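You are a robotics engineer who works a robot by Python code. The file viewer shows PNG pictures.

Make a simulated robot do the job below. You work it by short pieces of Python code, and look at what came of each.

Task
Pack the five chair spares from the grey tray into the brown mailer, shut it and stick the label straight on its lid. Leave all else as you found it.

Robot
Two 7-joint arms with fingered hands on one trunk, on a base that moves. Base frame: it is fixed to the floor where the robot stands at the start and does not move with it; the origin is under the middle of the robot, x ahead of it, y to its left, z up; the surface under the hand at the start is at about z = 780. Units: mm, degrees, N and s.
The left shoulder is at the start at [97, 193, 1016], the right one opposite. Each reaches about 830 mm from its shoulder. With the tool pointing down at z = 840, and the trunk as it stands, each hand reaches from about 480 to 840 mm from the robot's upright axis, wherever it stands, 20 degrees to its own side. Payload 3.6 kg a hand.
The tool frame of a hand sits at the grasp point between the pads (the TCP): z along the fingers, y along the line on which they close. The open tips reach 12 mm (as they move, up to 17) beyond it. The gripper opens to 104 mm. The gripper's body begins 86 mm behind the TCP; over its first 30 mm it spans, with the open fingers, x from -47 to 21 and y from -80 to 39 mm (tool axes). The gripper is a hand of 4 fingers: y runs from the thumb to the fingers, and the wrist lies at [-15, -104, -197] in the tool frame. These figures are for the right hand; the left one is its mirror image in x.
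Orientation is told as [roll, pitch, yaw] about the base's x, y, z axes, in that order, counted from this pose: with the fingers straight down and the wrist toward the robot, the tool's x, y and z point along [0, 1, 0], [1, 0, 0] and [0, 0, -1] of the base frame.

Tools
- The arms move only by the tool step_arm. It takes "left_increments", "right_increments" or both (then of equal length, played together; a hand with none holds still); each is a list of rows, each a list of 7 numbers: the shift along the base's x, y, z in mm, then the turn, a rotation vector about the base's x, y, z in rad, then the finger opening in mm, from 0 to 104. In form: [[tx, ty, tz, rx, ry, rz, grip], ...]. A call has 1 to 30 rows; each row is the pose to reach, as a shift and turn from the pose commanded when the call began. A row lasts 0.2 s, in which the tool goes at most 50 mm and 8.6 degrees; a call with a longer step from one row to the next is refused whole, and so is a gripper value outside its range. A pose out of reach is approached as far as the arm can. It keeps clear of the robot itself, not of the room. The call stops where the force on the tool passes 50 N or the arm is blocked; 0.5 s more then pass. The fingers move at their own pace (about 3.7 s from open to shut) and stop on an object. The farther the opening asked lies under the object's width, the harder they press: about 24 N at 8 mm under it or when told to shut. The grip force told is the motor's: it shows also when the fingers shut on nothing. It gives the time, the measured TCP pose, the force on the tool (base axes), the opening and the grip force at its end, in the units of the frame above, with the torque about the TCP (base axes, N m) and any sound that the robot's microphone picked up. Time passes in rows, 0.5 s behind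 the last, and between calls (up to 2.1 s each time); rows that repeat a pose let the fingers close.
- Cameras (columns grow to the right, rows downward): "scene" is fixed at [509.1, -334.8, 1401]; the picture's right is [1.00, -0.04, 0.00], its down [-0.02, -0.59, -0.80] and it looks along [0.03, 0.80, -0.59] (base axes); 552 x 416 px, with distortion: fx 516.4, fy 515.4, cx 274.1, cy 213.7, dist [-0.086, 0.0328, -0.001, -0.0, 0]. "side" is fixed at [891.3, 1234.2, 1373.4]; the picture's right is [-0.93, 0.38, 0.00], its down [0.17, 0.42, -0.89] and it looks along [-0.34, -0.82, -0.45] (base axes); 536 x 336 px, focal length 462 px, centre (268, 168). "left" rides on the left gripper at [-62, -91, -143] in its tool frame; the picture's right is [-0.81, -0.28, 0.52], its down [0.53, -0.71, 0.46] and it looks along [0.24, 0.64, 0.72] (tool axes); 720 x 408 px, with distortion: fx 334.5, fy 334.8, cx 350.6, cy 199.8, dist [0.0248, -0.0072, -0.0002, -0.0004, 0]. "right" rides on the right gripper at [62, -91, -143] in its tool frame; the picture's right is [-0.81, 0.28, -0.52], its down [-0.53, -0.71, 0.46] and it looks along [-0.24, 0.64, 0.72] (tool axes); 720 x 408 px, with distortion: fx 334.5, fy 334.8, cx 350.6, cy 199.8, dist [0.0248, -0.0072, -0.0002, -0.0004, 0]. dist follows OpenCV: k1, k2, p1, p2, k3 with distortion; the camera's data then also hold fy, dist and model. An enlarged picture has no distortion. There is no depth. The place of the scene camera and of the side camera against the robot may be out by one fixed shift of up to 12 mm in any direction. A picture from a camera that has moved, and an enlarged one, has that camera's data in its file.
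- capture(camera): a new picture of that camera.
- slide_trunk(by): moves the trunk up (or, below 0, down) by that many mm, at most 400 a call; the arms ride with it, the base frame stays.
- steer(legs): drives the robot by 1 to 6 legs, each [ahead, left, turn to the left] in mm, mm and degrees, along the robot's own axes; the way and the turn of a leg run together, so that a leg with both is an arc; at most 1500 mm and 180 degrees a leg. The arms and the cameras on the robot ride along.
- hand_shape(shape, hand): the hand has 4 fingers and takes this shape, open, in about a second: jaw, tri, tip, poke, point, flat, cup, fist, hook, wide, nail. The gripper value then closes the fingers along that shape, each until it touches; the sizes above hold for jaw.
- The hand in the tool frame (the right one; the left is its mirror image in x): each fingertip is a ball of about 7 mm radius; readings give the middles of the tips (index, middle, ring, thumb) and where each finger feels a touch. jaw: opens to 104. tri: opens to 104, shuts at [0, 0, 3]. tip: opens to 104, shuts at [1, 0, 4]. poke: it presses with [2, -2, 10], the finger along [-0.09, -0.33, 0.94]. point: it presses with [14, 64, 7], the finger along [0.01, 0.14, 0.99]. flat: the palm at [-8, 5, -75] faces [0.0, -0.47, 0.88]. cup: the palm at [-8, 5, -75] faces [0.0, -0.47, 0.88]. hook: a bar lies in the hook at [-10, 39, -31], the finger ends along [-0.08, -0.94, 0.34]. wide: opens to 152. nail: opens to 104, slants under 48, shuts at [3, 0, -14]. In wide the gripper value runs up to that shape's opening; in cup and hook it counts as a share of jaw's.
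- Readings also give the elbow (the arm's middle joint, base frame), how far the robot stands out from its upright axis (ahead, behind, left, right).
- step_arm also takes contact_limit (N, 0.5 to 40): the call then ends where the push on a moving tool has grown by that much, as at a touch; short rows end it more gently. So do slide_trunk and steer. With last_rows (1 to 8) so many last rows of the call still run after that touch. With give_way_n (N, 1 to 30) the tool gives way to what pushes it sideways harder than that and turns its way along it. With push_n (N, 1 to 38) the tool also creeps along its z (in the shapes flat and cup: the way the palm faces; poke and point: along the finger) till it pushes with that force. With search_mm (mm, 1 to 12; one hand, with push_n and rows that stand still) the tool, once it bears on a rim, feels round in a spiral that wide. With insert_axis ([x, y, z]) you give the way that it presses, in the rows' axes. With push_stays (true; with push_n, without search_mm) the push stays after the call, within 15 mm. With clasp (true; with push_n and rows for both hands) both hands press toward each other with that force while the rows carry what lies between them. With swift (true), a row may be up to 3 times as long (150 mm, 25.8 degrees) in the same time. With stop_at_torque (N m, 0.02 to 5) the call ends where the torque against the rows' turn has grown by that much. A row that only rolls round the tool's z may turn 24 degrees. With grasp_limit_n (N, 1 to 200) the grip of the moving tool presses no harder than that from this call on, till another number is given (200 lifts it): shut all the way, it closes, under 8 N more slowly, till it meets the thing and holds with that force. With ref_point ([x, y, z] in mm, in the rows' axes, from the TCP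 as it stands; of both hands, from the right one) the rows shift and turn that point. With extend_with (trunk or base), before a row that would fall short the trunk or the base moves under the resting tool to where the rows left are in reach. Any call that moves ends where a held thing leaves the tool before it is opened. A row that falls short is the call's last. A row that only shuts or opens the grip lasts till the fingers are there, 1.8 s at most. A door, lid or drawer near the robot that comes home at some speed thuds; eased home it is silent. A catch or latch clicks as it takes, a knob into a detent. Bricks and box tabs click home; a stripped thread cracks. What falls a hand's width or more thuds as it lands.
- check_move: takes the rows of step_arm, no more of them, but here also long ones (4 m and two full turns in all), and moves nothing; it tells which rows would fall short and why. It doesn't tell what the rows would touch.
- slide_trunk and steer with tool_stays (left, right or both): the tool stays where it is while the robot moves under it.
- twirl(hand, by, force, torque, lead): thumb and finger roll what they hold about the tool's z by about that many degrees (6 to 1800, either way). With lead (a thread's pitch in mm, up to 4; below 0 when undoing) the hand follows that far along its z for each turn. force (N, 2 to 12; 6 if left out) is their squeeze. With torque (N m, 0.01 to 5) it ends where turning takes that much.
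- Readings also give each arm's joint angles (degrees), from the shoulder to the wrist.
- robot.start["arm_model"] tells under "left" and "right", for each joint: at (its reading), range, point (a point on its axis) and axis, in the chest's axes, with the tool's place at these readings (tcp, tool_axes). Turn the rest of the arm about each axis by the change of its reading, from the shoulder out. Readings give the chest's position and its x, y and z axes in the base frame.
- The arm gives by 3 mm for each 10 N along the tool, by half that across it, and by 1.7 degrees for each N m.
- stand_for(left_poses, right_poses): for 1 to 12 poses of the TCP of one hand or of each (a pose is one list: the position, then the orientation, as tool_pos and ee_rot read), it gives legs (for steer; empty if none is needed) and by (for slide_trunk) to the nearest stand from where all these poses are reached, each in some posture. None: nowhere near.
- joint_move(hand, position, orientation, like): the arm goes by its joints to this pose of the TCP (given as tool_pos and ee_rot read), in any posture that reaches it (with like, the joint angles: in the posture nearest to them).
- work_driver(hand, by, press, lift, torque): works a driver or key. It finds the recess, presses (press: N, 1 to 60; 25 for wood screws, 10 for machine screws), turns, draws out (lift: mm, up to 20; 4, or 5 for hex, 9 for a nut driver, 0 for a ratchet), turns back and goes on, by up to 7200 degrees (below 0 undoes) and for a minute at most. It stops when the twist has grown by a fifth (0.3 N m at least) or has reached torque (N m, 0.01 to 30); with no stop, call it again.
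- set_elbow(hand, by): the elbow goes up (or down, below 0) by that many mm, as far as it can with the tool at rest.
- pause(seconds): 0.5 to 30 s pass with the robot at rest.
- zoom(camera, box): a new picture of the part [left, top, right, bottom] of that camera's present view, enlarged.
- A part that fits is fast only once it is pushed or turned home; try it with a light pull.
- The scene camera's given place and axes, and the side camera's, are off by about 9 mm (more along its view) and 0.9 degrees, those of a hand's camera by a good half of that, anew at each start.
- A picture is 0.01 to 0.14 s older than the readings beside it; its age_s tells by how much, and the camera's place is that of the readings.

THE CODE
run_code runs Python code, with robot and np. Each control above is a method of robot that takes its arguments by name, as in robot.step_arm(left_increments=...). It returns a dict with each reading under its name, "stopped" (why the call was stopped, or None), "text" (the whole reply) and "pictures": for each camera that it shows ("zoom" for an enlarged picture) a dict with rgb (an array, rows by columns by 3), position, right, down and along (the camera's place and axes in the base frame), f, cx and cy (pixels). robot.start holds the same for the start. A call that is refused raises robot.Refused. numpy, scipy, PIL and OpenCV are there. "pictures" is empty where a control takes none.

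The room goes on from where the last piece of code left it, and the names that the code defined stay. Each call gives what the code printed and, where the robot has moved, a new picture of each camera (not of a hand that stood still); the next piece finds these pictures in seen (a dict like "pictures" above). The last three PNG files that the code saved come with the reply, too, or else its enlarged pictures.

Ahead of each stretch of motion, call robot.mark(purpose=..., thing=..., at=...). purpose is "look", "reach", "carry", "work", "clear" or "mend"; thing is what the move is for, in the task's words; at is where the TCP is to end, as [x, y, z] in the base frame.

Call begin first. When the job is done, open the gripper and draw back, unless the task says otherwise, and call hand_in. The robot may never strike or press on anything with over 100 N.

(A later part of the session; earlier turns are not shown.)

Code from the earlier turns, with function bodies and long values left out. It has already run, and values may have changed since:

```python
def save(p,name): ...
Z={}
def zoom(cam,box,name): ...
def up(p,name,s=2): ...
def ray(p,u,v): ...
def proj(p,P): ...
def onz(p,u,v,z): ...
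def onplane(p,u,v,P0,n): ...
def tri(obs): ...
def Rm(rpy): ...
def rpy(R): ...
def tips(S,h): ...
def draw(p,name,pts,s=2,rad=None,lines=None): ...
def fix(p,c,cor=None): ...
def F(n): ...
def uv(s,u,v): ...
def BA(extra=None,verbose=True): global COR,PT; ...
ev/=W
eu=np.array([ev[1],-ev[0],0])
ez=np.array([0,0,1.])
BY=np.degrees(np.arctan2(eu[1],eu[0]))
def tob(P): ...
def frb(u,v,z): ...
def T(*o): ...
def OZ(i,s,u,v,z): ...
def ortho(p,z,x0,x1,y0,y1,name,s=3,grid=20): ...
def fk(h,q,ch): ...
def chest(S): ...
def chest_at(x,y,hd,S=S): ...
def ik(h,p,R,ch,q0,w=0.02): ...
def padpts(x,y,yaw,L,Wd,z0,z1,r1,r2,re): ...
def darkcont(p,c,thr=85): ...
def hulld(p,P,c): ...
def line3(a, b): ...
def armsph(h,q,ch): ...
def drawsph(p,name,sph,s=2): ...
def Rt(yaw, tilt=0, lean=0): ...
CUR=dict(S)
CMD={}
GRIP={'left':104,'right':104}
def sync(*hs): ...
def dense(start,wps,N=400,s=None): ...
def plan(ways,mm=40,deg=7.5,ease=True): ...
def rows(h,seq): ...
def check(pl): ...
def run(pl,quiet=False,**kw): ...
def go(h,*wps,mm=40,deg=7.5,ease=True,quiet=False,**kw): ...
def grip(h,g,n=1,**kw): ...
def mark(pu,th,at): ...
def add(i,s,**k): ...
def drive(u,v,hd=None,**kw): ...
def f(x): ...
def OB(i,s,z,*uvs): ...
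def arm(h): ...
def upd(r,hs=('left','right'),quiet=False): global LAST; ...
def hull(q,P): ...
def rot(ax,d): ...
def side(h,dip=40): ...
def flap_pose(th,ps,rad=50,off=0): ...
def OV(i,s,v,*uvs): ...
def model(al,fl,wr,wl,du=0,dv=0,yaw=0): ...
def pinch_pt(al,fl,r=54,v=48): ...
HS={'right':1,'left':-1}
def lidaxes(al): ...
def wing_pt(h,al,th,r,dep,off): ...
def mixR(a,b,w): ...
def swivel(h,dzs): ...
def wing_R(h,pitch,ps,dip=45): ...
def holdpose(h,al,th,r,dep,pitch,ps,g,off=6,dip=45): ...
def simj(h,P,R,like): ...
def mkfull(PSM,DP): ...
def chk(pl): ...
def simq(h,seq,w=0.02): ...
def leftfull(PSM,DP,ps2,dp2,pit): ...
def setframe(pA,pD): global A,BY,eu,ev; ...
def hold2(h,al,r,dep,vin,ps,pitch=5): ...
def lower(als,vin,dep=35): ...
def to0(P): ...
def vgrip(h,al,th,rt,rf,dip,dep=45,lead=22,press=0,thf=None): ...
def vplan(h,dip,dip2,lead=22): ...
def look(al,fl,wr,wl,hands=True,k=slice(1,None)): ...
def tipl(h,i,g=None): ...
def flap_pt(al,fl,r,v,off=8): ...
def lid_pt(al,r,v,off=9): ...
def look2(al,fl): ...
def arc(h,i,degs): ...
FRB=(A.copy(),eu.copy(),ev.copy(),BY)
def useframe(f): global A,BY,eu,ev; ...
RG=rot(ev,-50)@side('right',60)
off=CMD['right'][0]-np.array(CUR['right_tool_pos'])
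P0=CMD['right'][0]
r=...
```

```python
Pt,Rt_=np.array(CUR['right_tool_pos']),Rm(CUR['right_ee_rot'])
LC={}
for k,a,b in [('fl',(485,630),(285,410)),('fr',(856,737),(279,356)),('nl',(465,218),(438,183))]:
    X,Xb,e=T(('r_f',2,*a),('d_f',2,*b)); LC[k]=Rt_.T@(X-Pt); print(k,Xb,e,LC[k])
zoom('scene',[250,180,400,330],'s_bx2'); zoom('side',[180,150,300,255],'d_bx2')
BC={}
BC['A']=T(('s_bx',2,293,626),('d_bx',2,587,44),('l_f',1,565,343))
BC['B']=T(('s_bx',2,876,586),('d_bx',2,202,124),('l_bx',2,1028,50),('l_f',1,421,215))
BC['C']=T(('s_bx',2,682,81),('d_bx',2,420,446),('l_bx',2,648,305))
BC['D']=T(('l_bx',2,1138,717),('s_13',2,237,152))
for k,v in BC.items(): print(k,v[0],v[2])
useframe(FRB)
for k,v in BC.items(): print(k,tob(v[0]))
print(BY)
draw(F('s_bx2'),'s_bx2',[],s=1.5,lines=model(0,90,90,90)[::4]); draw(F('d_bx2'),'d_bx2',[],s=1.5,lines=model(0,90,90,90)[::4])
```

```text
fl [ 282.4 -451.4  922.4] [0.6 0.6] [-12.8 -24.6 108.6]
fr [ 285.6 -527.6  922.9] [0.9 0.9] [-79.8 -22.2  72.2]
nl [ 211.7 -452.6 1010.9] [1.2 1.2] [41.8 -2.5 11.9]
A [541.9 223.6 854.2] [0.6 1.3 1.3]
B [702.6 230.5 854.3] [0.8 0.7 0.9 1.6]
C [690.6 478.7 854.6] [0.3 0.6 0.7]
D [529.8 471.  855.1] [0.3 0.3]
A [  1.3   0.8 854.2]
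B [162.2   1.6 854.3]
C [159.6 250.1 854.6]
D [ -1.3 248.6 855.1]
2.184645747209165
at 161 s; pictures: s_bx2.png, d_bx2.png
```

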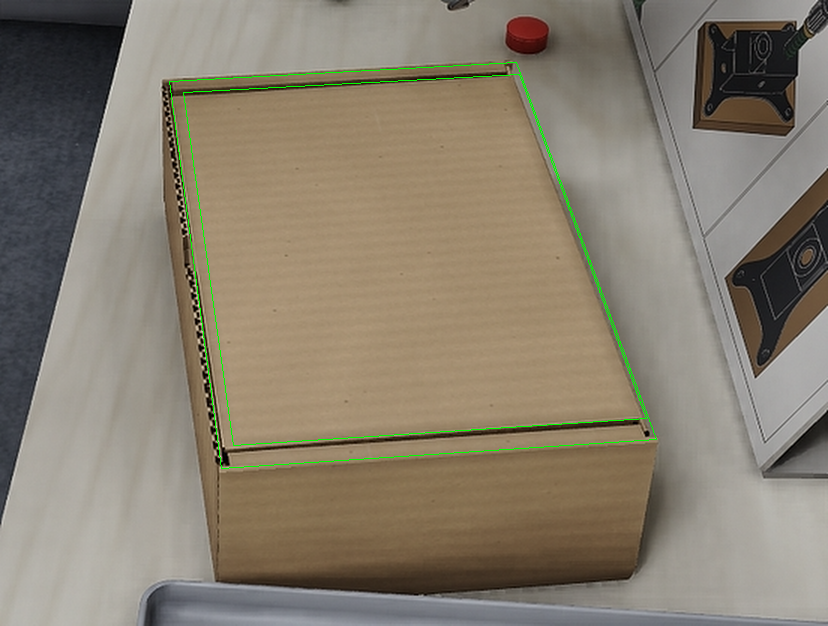

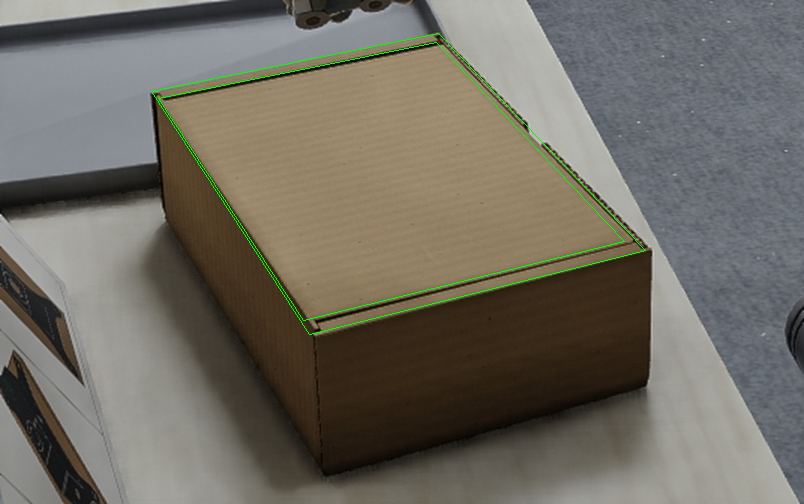

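```python
setframe((1.3,1.2),(-1.1,249.2)); print(BY)
def Rlab(ps,dy=0): return rot(ev,-(ps-50))@rot(ez,-1+dy)@rot(ev,-50)@side('right',60)
RL1=Rlab(62); RLp=side('left',58)
print(tob(CMD['right'][0]),tob(CMD['left'][0]))
Pr,Rr=CMD['right']; Pl,Rl=CMD['left']
ML=tipl('left',1)
ways={'right':[(frb(85,-260,1015),mixR(Rr,RL1,.3),0),(frb(50,0,990),mixR(Rr,RL1,.85),0),(frb(44,120,955),RL1,0)],
      'left':[(frb(112,200,960),mixR(Rl,RLp,.6),14),(frb(118,225,945),RLp,14),(frb(118,225,925),RLp,14)]}
pl=plan(ways,mm=28)
ex={'right':[(frb(40,120,900),RL1,0),(frb(36,120,878),Rlab(66),0),(frb(36,120,878),Rlab(66),0),(frb(-15,120,880),Rlab(66),20),(frb(-20,40,920),Rlab(60),20),(frb(-20,40,920),Rlab(60),20)],
    'left':[(frb(122,180,900)-RLp@ML,RLp,14),(frb(122,124,880)-RLp@ML,RLp,14),(frb(122,124,862)-RLp@ML,RLp,14),(frb(85,124,862)-RLp@ML,RLp,14),(frb(30,124,862)-RLp@ML,RLp,14),(frb(30,98,862)-RLp@ML,RLp,14)]}
print(len(pl['right']),chk({h:pl[h]+ex[h] for h in HS}))
```

```text
2.73910372447007
[ 103.3 -486.2 1005. ] [ 94.5 150.7 964.7]
24 every row is in reach
at 161 s; pictures: scene, side
```

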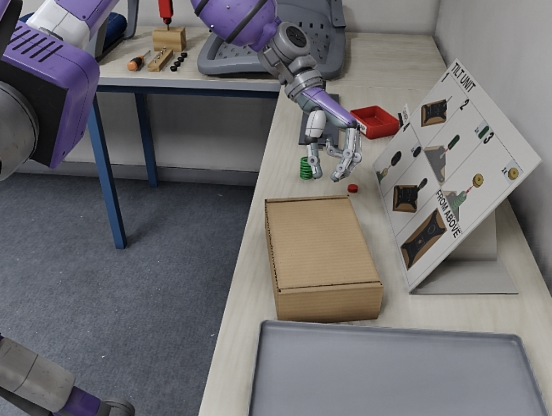

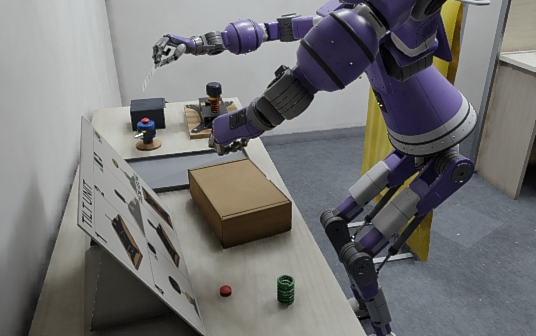

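```python
mark('carry','label',frb(38,120,880))
r=run(pl)
def lab3():
    zoom('scene',[250,180,400,300],'s_f'); draw(F('s_f'),'s_f',[],s=2)
    zoom('right',[220,170,480,408],'r_f'); draw(F('r_f'),'r_f',[],s=2)
    zoom('left',[330,130,720,408],'l_f'); draw(F('l_f'),'l_f',[],s=2)
lab3()
```

```text
t 165.7 stopped: - | right_touch: [[7.5, -0.4, 1.6], [-8.0, -1.2, 2.8], -, [-0.2, -1.2, 2.7]]
  right box [ 44.8 119.9 956.2] rot [30.6, -61.8, 1.3] F [-0.1, 0.1, -0.1] w 0.2 g 8.1 q [48, -5, -58, 108, -49, -32, 66] elb [-321, -194, 820]
  left box [118.4 224.1 928.3] rot [-32.2, -0.1, 2.4] F [-0.9, 0.1, 0.1] w 14.1 g 0.0 q [10, 128, -16, 106, 32, 14, 124] elb [-204, 381, 1273]
at 166 s; pictures: scene, right, left, side, s_f.png, r_f.png, l_f.png
```

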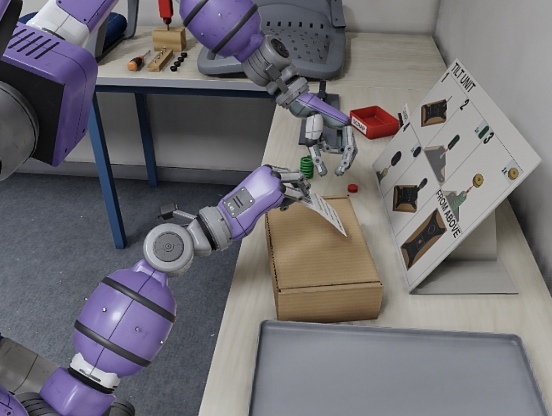

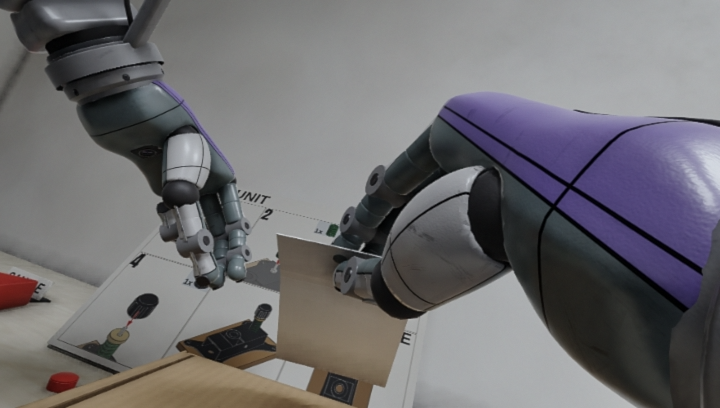

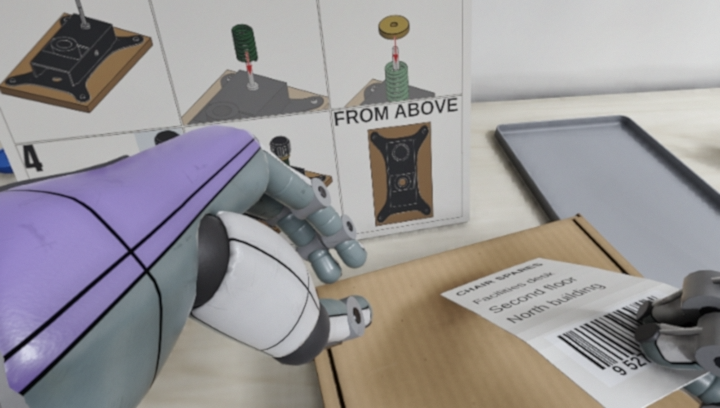

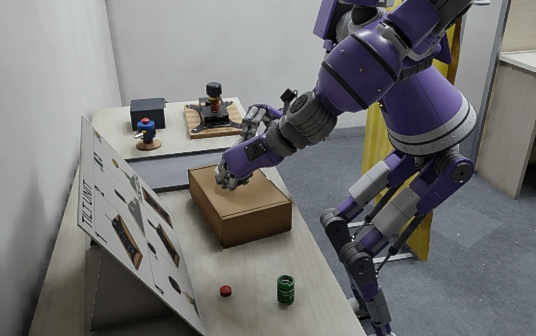

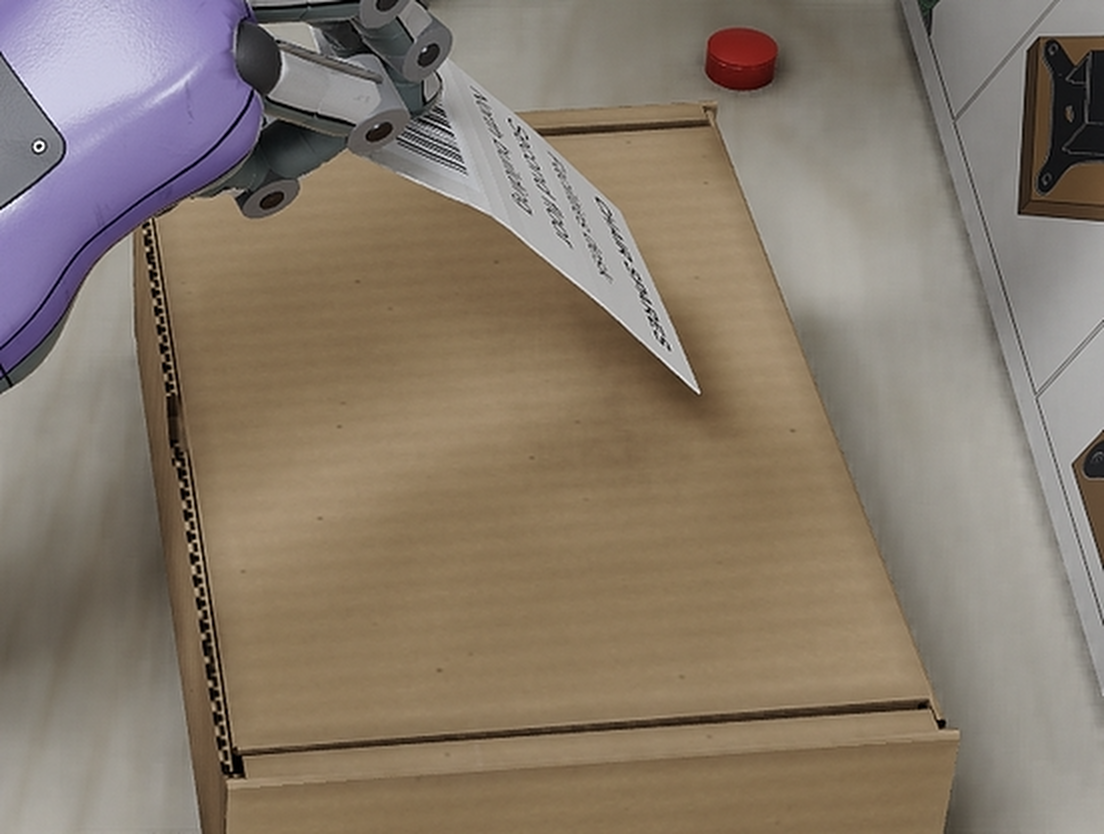

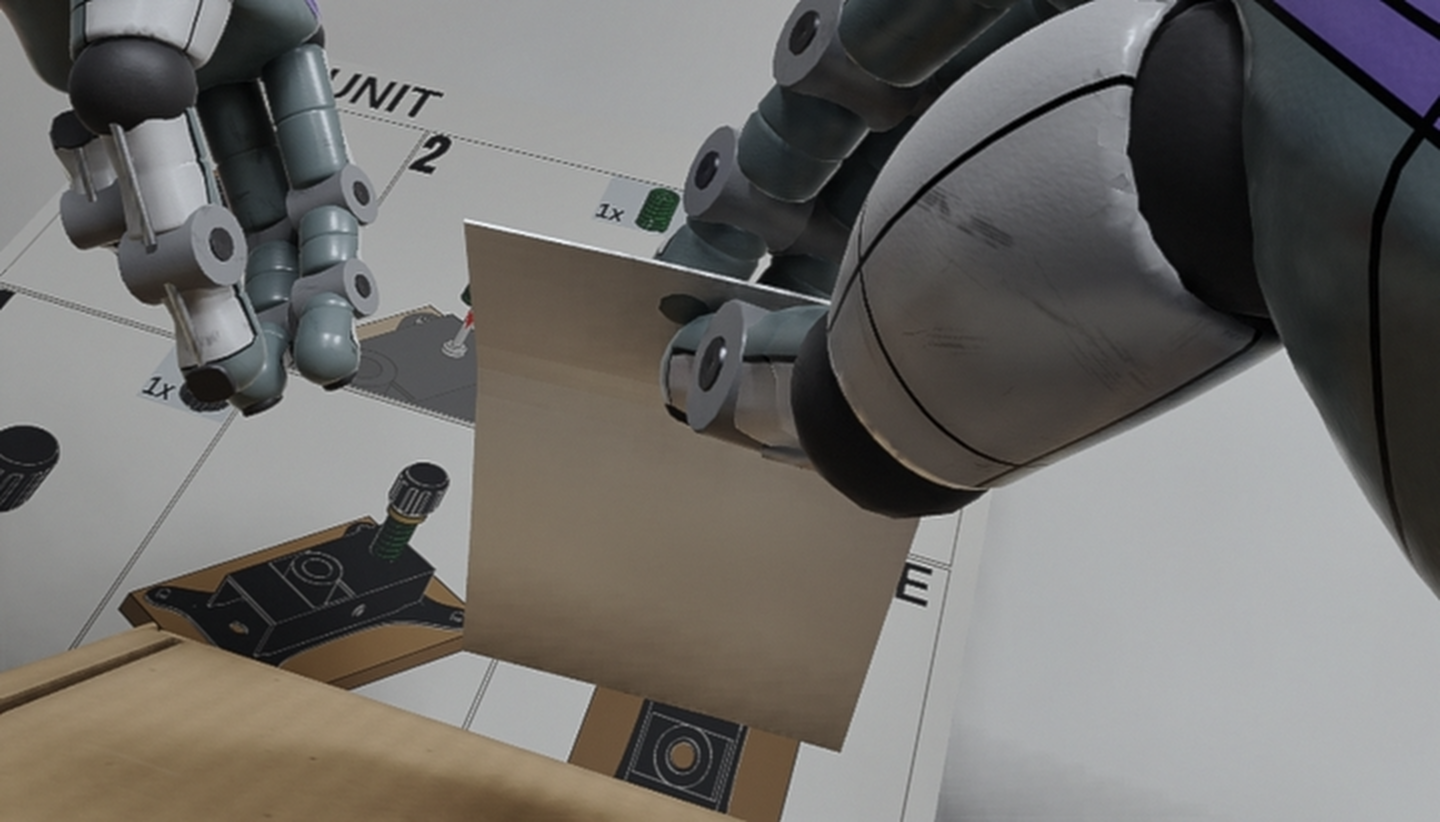

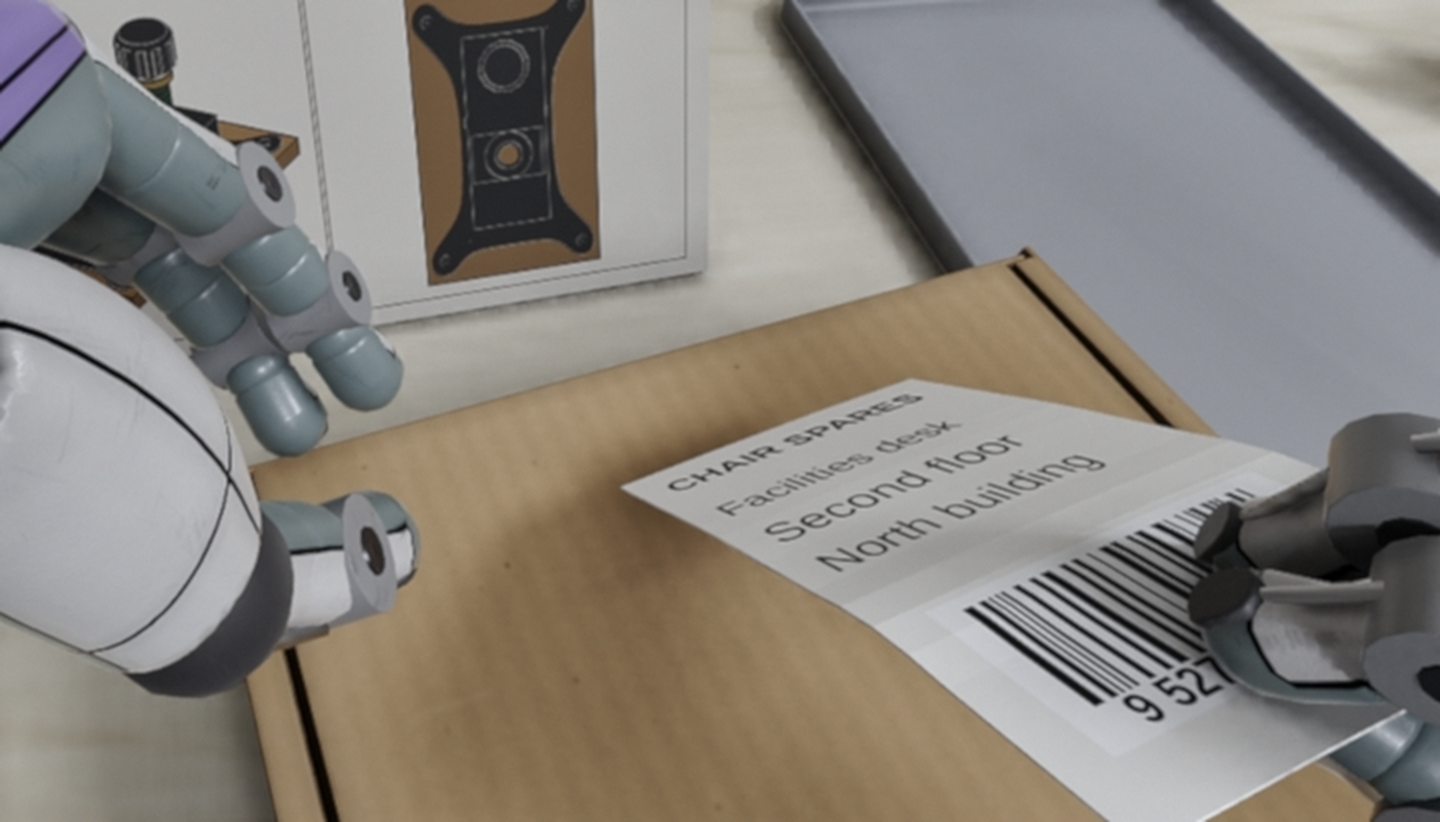

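```python
fl=T(('s_f',2,621,211),('r_f',2,463,650),('l_f',2,621,488)); fr=T(('s_f',2,700,394),('r_f',2,840,752),('l_f',2,911,378))
print(fl[1:],fr[1:]); d=fl[1]-fr[1]; print('yaw',np.degrees(np.arctan2(-d[0],d[1])),'roll',np.degrees(np.arctan2(d[2],d[1])))
zz=(fl[1][2]+fr[1][2])/2
for n,a,b in [('s_f',(621,211),(700,394)),('l_f',(621,488),(911,378))]:
    q=OB(n,2,zz,a,b); d=q[0]-q[1]; print(n,q,np.degrees(np.arctan2(-d[0],d[1])))
for n,a,b in [('s_f',(718,126),(935,702)),('l_f',(255,464),(1005,260))]:
    q=OB(n,2,855.5,a,b); d=q[0]-q[1]; print('hinge',n,q,np.degrees(np.arctan2(-d[0],d[1])))
print(arm('right')[[0,2,3,4,6]])
```

```text
(array([117.3, 162.2, 880.5]), array([0.8, 0.8, 0.9])) (array([121.2,  85.6, 882.3]), array([0.6, 0.7, 0.4]))
yaw 2.9343328117644254 roll -1.3517693343851798
s_f [[117.7 162.1 881.4]
 [121.9  87.7 881.4]] 3.242114561392198
l_f [[116.2 163.2 881.4]
 [121.4  85.4 881.4]] 3.888232505686697
hinge s_f [[160.2 233.9 855.5]
 [159.4   6.7 855.5]] -0.21216695503487
hinge l_f [[159.1 236.7 855.5]
 [158.8  12.2 855.5]] -0.08934904338922155
[[-151.6    9.5  938.5   45. ]
 [-205.4  -58.5  888.6   62. ]
 [-226.8  -85.7  868.6   65. ]
 [-248.3 -112.9  848.6   60. ]
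 [-320.1 -193.7  819.4   58. ]]
at 166 s; pictures: none, as the robot has not moved
```

```python
off=CMD['right'][0]-np.array(CUR['right_tool_pos'])
RL2=rot(eu,1.0)@rot(ez,-3.1)@RL1
r=go('right',(frb(65,122.6,939)+off,RL2,0),mm=10)
lab3()
```

```text
t 167.0 stopped: - | right_touch: [[7.8, -0.8, 3.0], [-8.2, -1.0, 2.8], -, [-0.4, -1.7, 3.1]]
  right box [ 63.3 121.9 938.6] rot [33.1, -62.0, -3.6] F [-0.2, 0.1, -0.6] w 0.0 g 8.7 q [50, -6, -59, 101, -60, -33, 79] elb [-307, -191, 827]
at 167 s; pictures: scene, right, side, s_f.png, r_f.png, l_f.png
```

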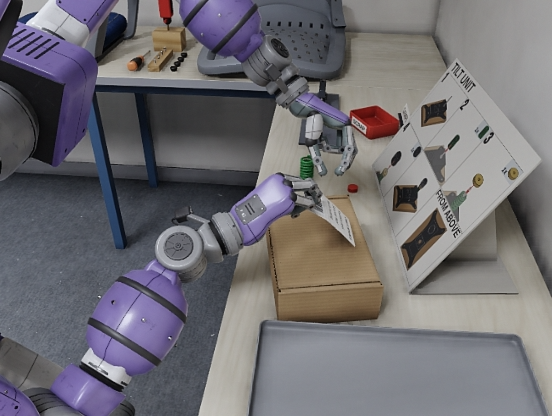

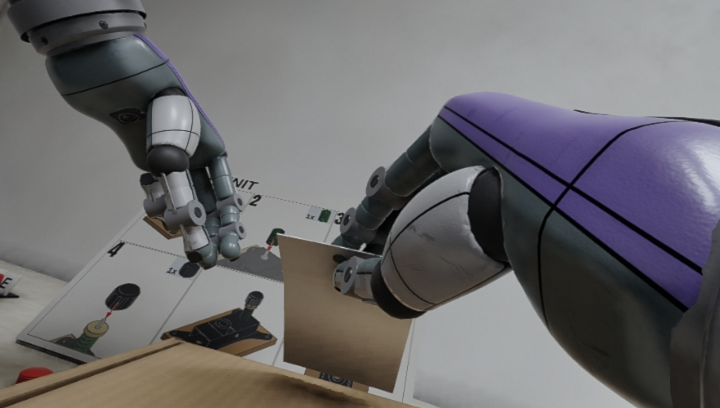

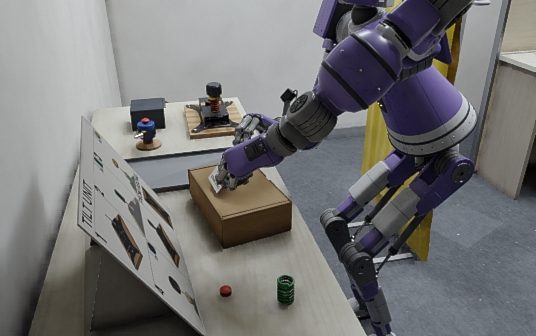

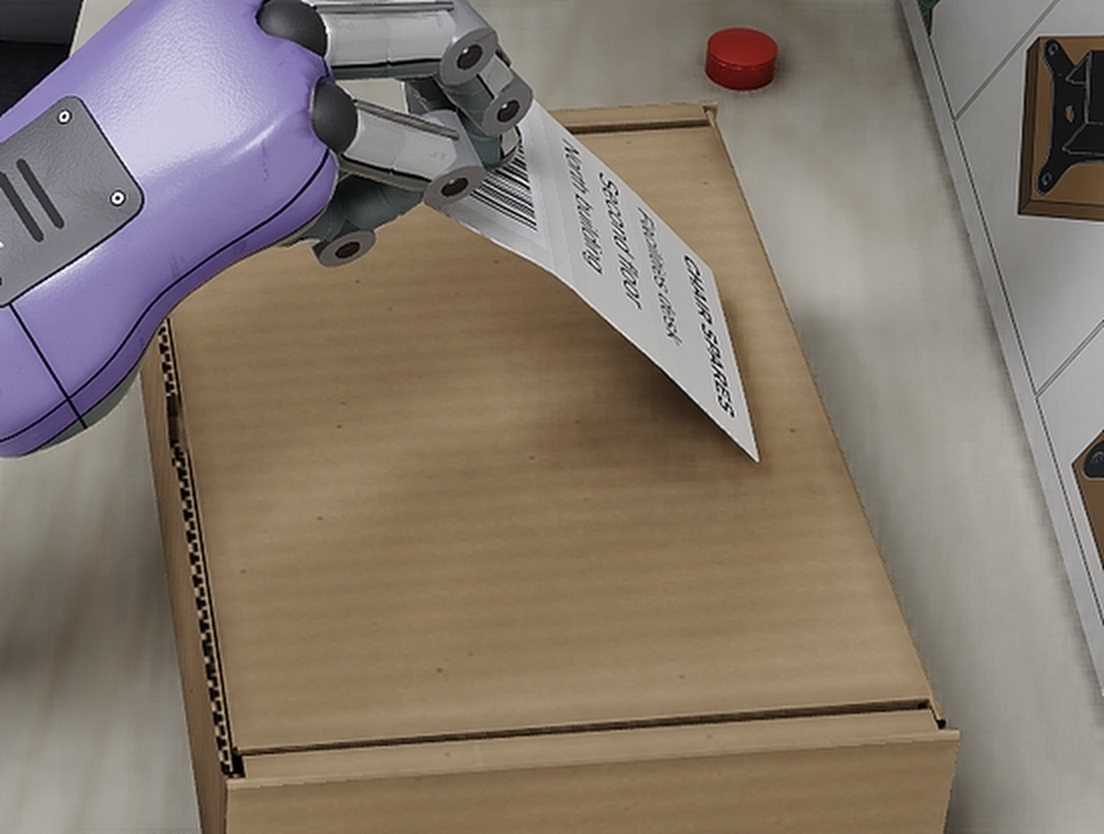

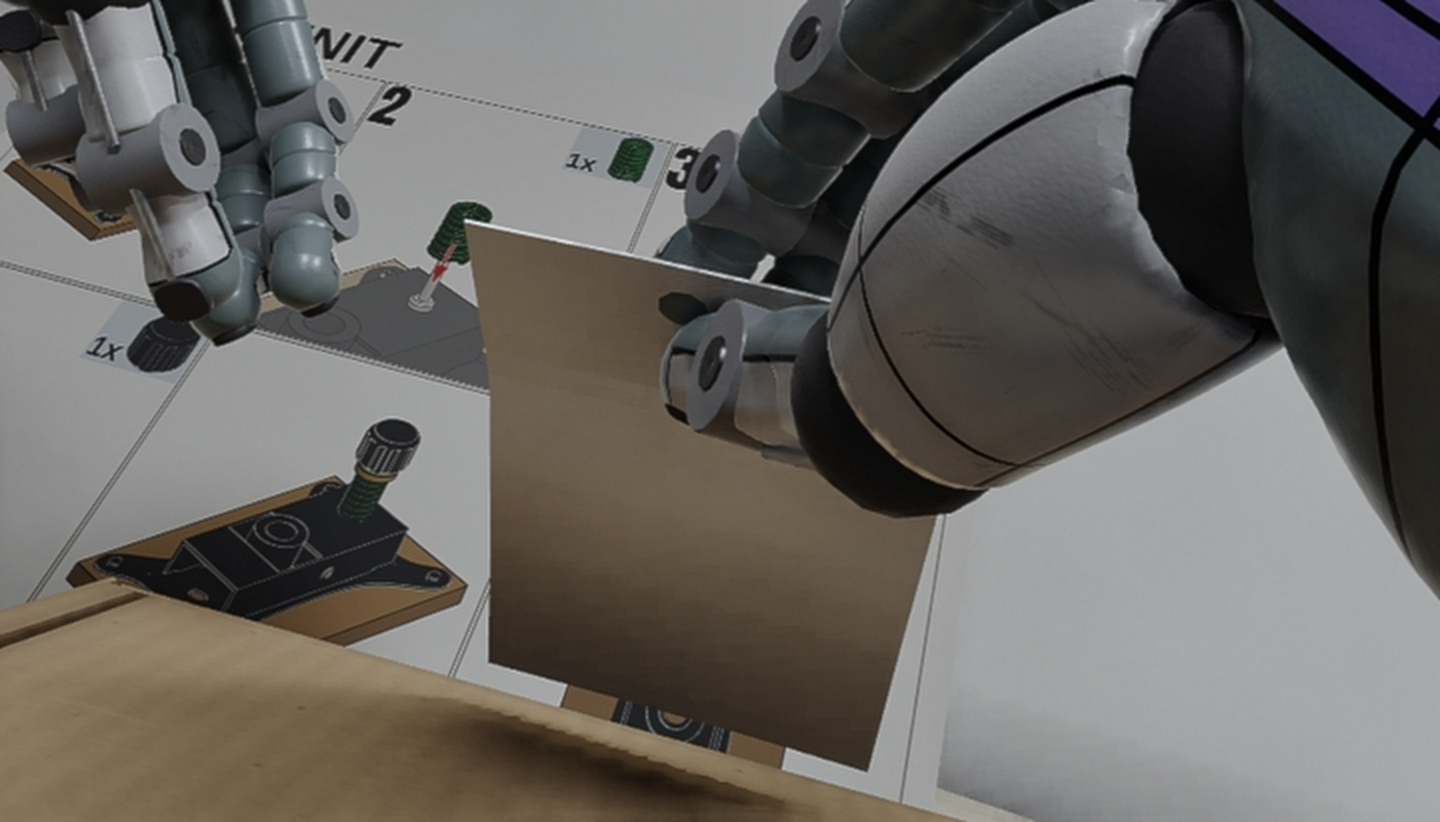

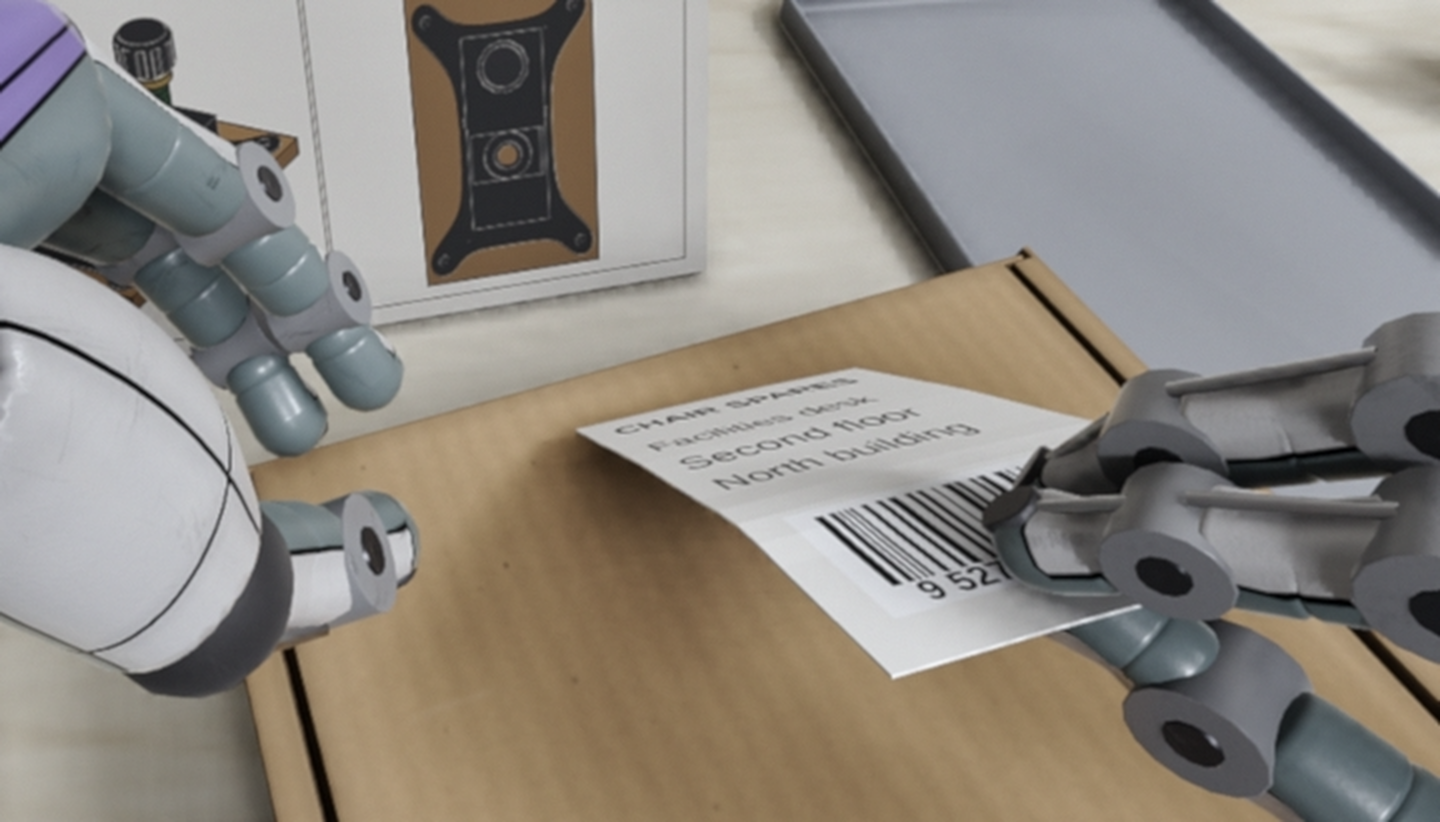

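```python
def edge(sf,rf,lf):
    fl=T(('s_f',2,*sf[0]),('r_f',2,*rf[0]),('l_f',2,*lf[0])); fr=T(('s_f',2,*sf[1]),('r_f',2,*rf[1]),('l_f',2,*lf[1]))
    print(fl[1:],fr[1:]); d=fl[1]-fr[1]; print('yaw',np.degrees(np.arctan2(-d[0],d[1])),'roll',np.degrees(np.arctan2(d[2],d[1]))); return fl[1],fr[1]
fl,fr=edge(((708,264),(759,463)),((489,662),(867,772)),((576,431),(858,368)))
print(T(('r_f',2,467,221),('l_f',2,893,677))[1:])
```

```text
(array([140.4, 158.7, 864.6]), array([0.8, 1.1, 0.8])) (array([135.9,  81.6, 864.3]), array([0.2, 0.4, 0.5]))
yaw -3.331736594419794 roll 0.20103905140916548
(array([ 57.3, 164.4, 941.4]), array([1.2, 1.2]))
at 167 s; pictures: none, as the robot has not moved
```

```python
RL3=rot(ez,2.6)@RL2
r=run({'right':[(CMD['right'][0]+ev*.3-ez*1.5,mixR(RL2,RL3,.5),0),(CMD['right'][0]+ev*.5-ez*3,RL3,0)]})
lab3()
```

```text
t 167.7 stopped: - | right_touch: [[7.9, -1.5, 2.9], [-7.9, -1.3, 2.3], -, [0.5, -1.8, 3.2]]
  right box [ 65.4 121.9 935.6] rot [33.1, -61.9, -1.2] F [-0.3, 0.0, -0.3] w 0.0 g 8.7 q [54, -3, -62, 100, -58, -34, 82] elb [-290, -208, 828]
at 168 s; pictures: scene, right, side, s_f.png, r_f.png, l_f.png
```

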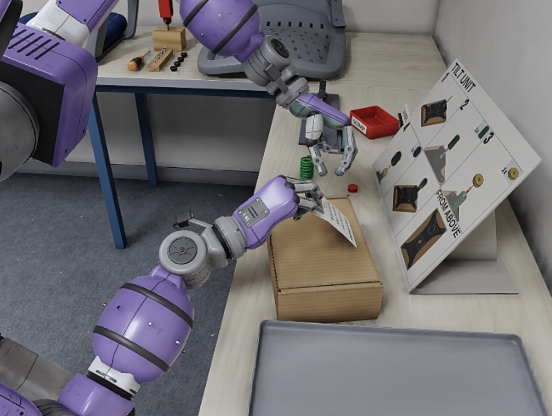

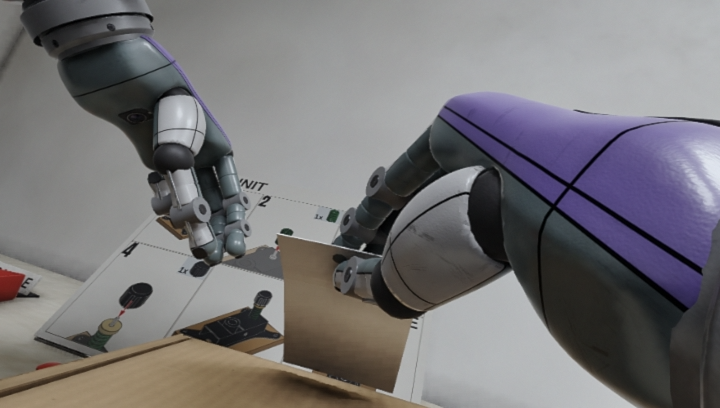

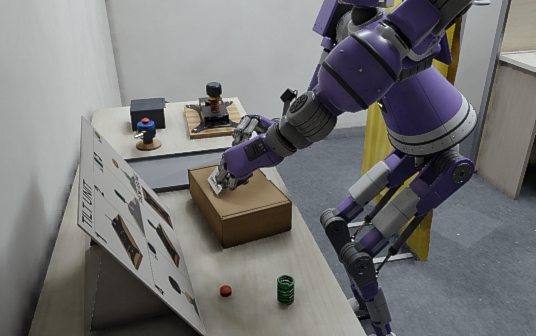

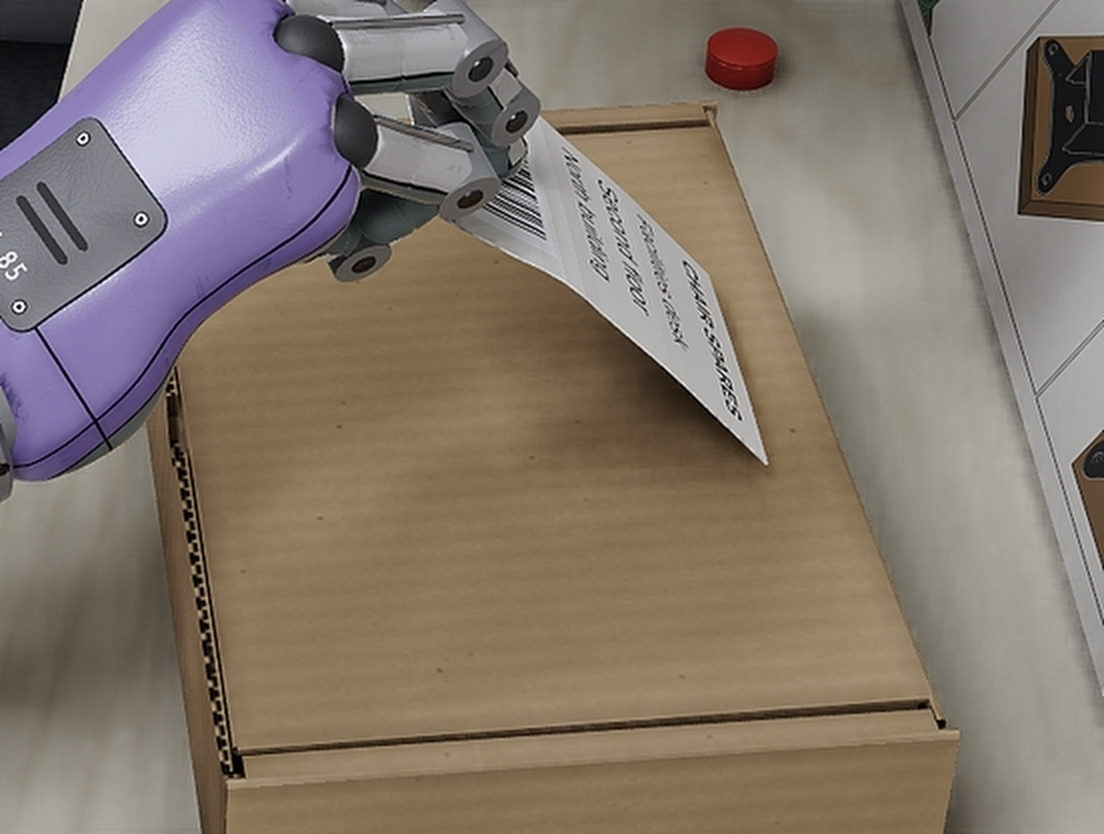

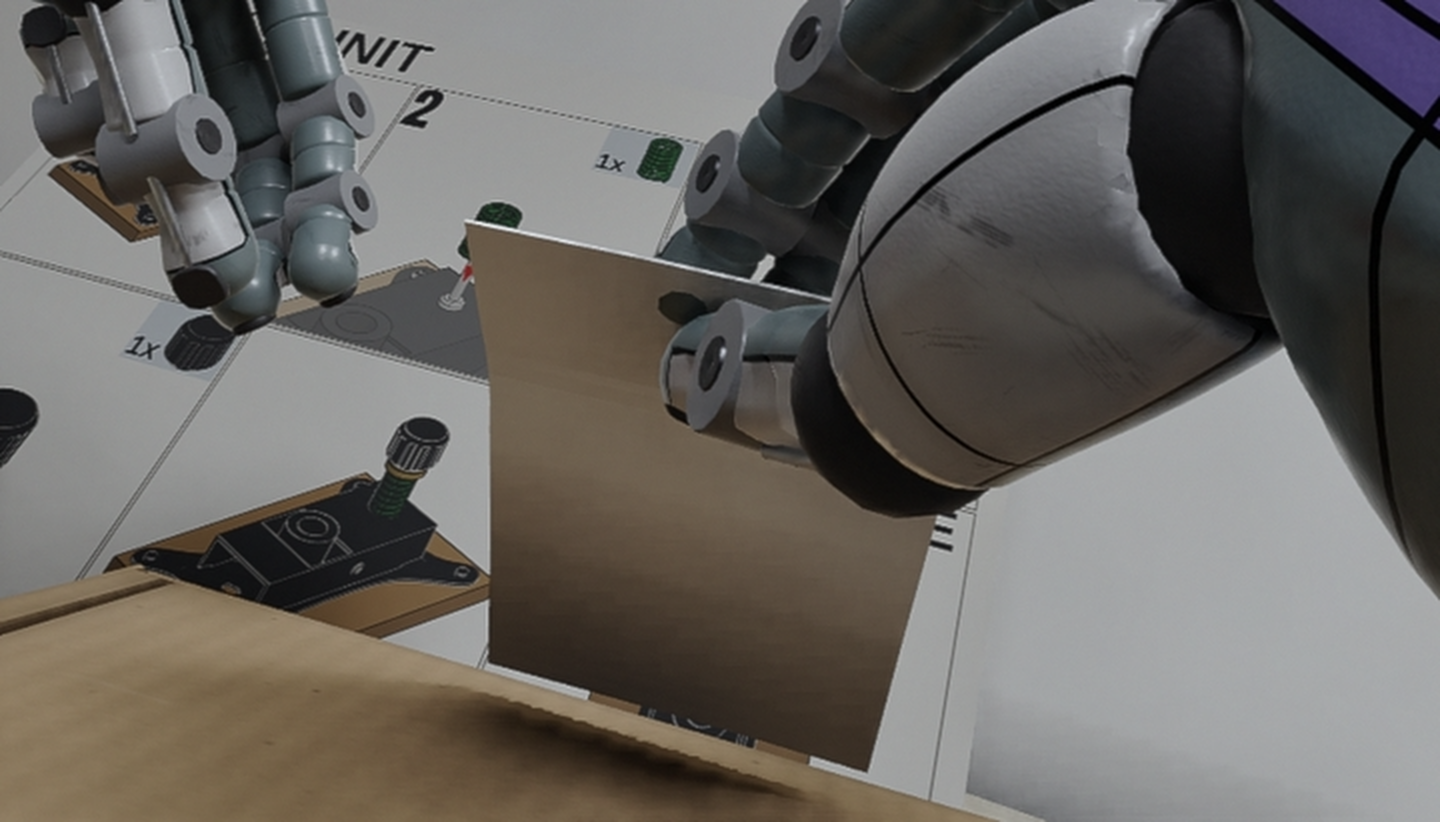

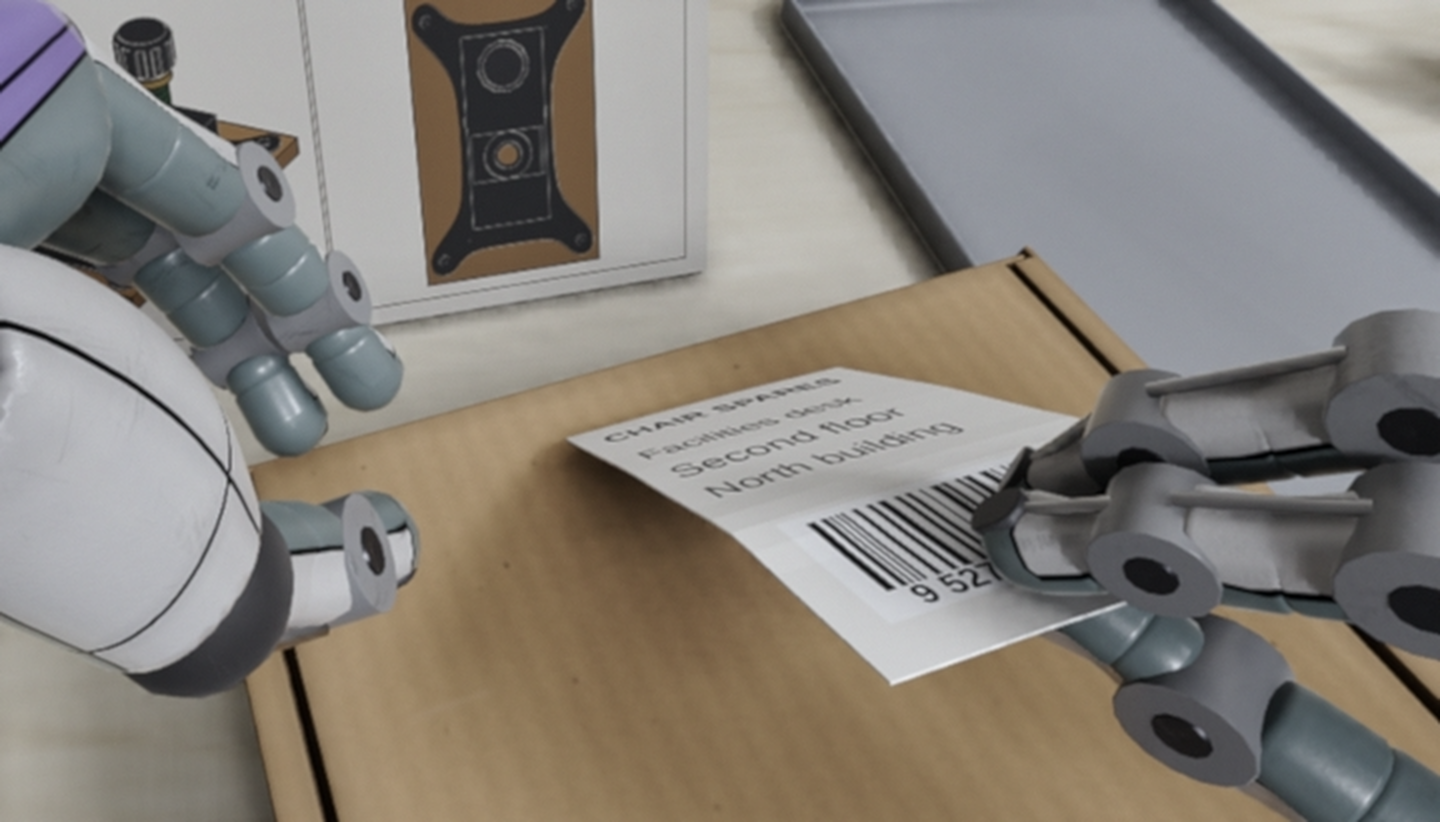

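```python
import inspect
print(edge(((706,272),(768,465)),((489,662),(867,772)),((567,439),(839,368))))
print(tob(CMD['right'][0]),tob(CMD['left'][0]),GRIP)
lab3()
```

```text
(array([140.6, 160.4, 861.2]), array([0.5, 1.2, 1. ])) (array([138.8,  83.7, 861.2]), array([0.4, 0.9, 1. ]))
yaw -1.34935934962424 roll -0.03226718002969512
(array([140.6, 160.4, 861.2]), array([138.8,  83.7, 861.2]))
[ 64.2 123.2 934.8] [118. 225. 925.] {'left': np.float64(14.0), 'right': 0}
at 168 s; pictures: s_f.png, r_f.png, l_f.png
```

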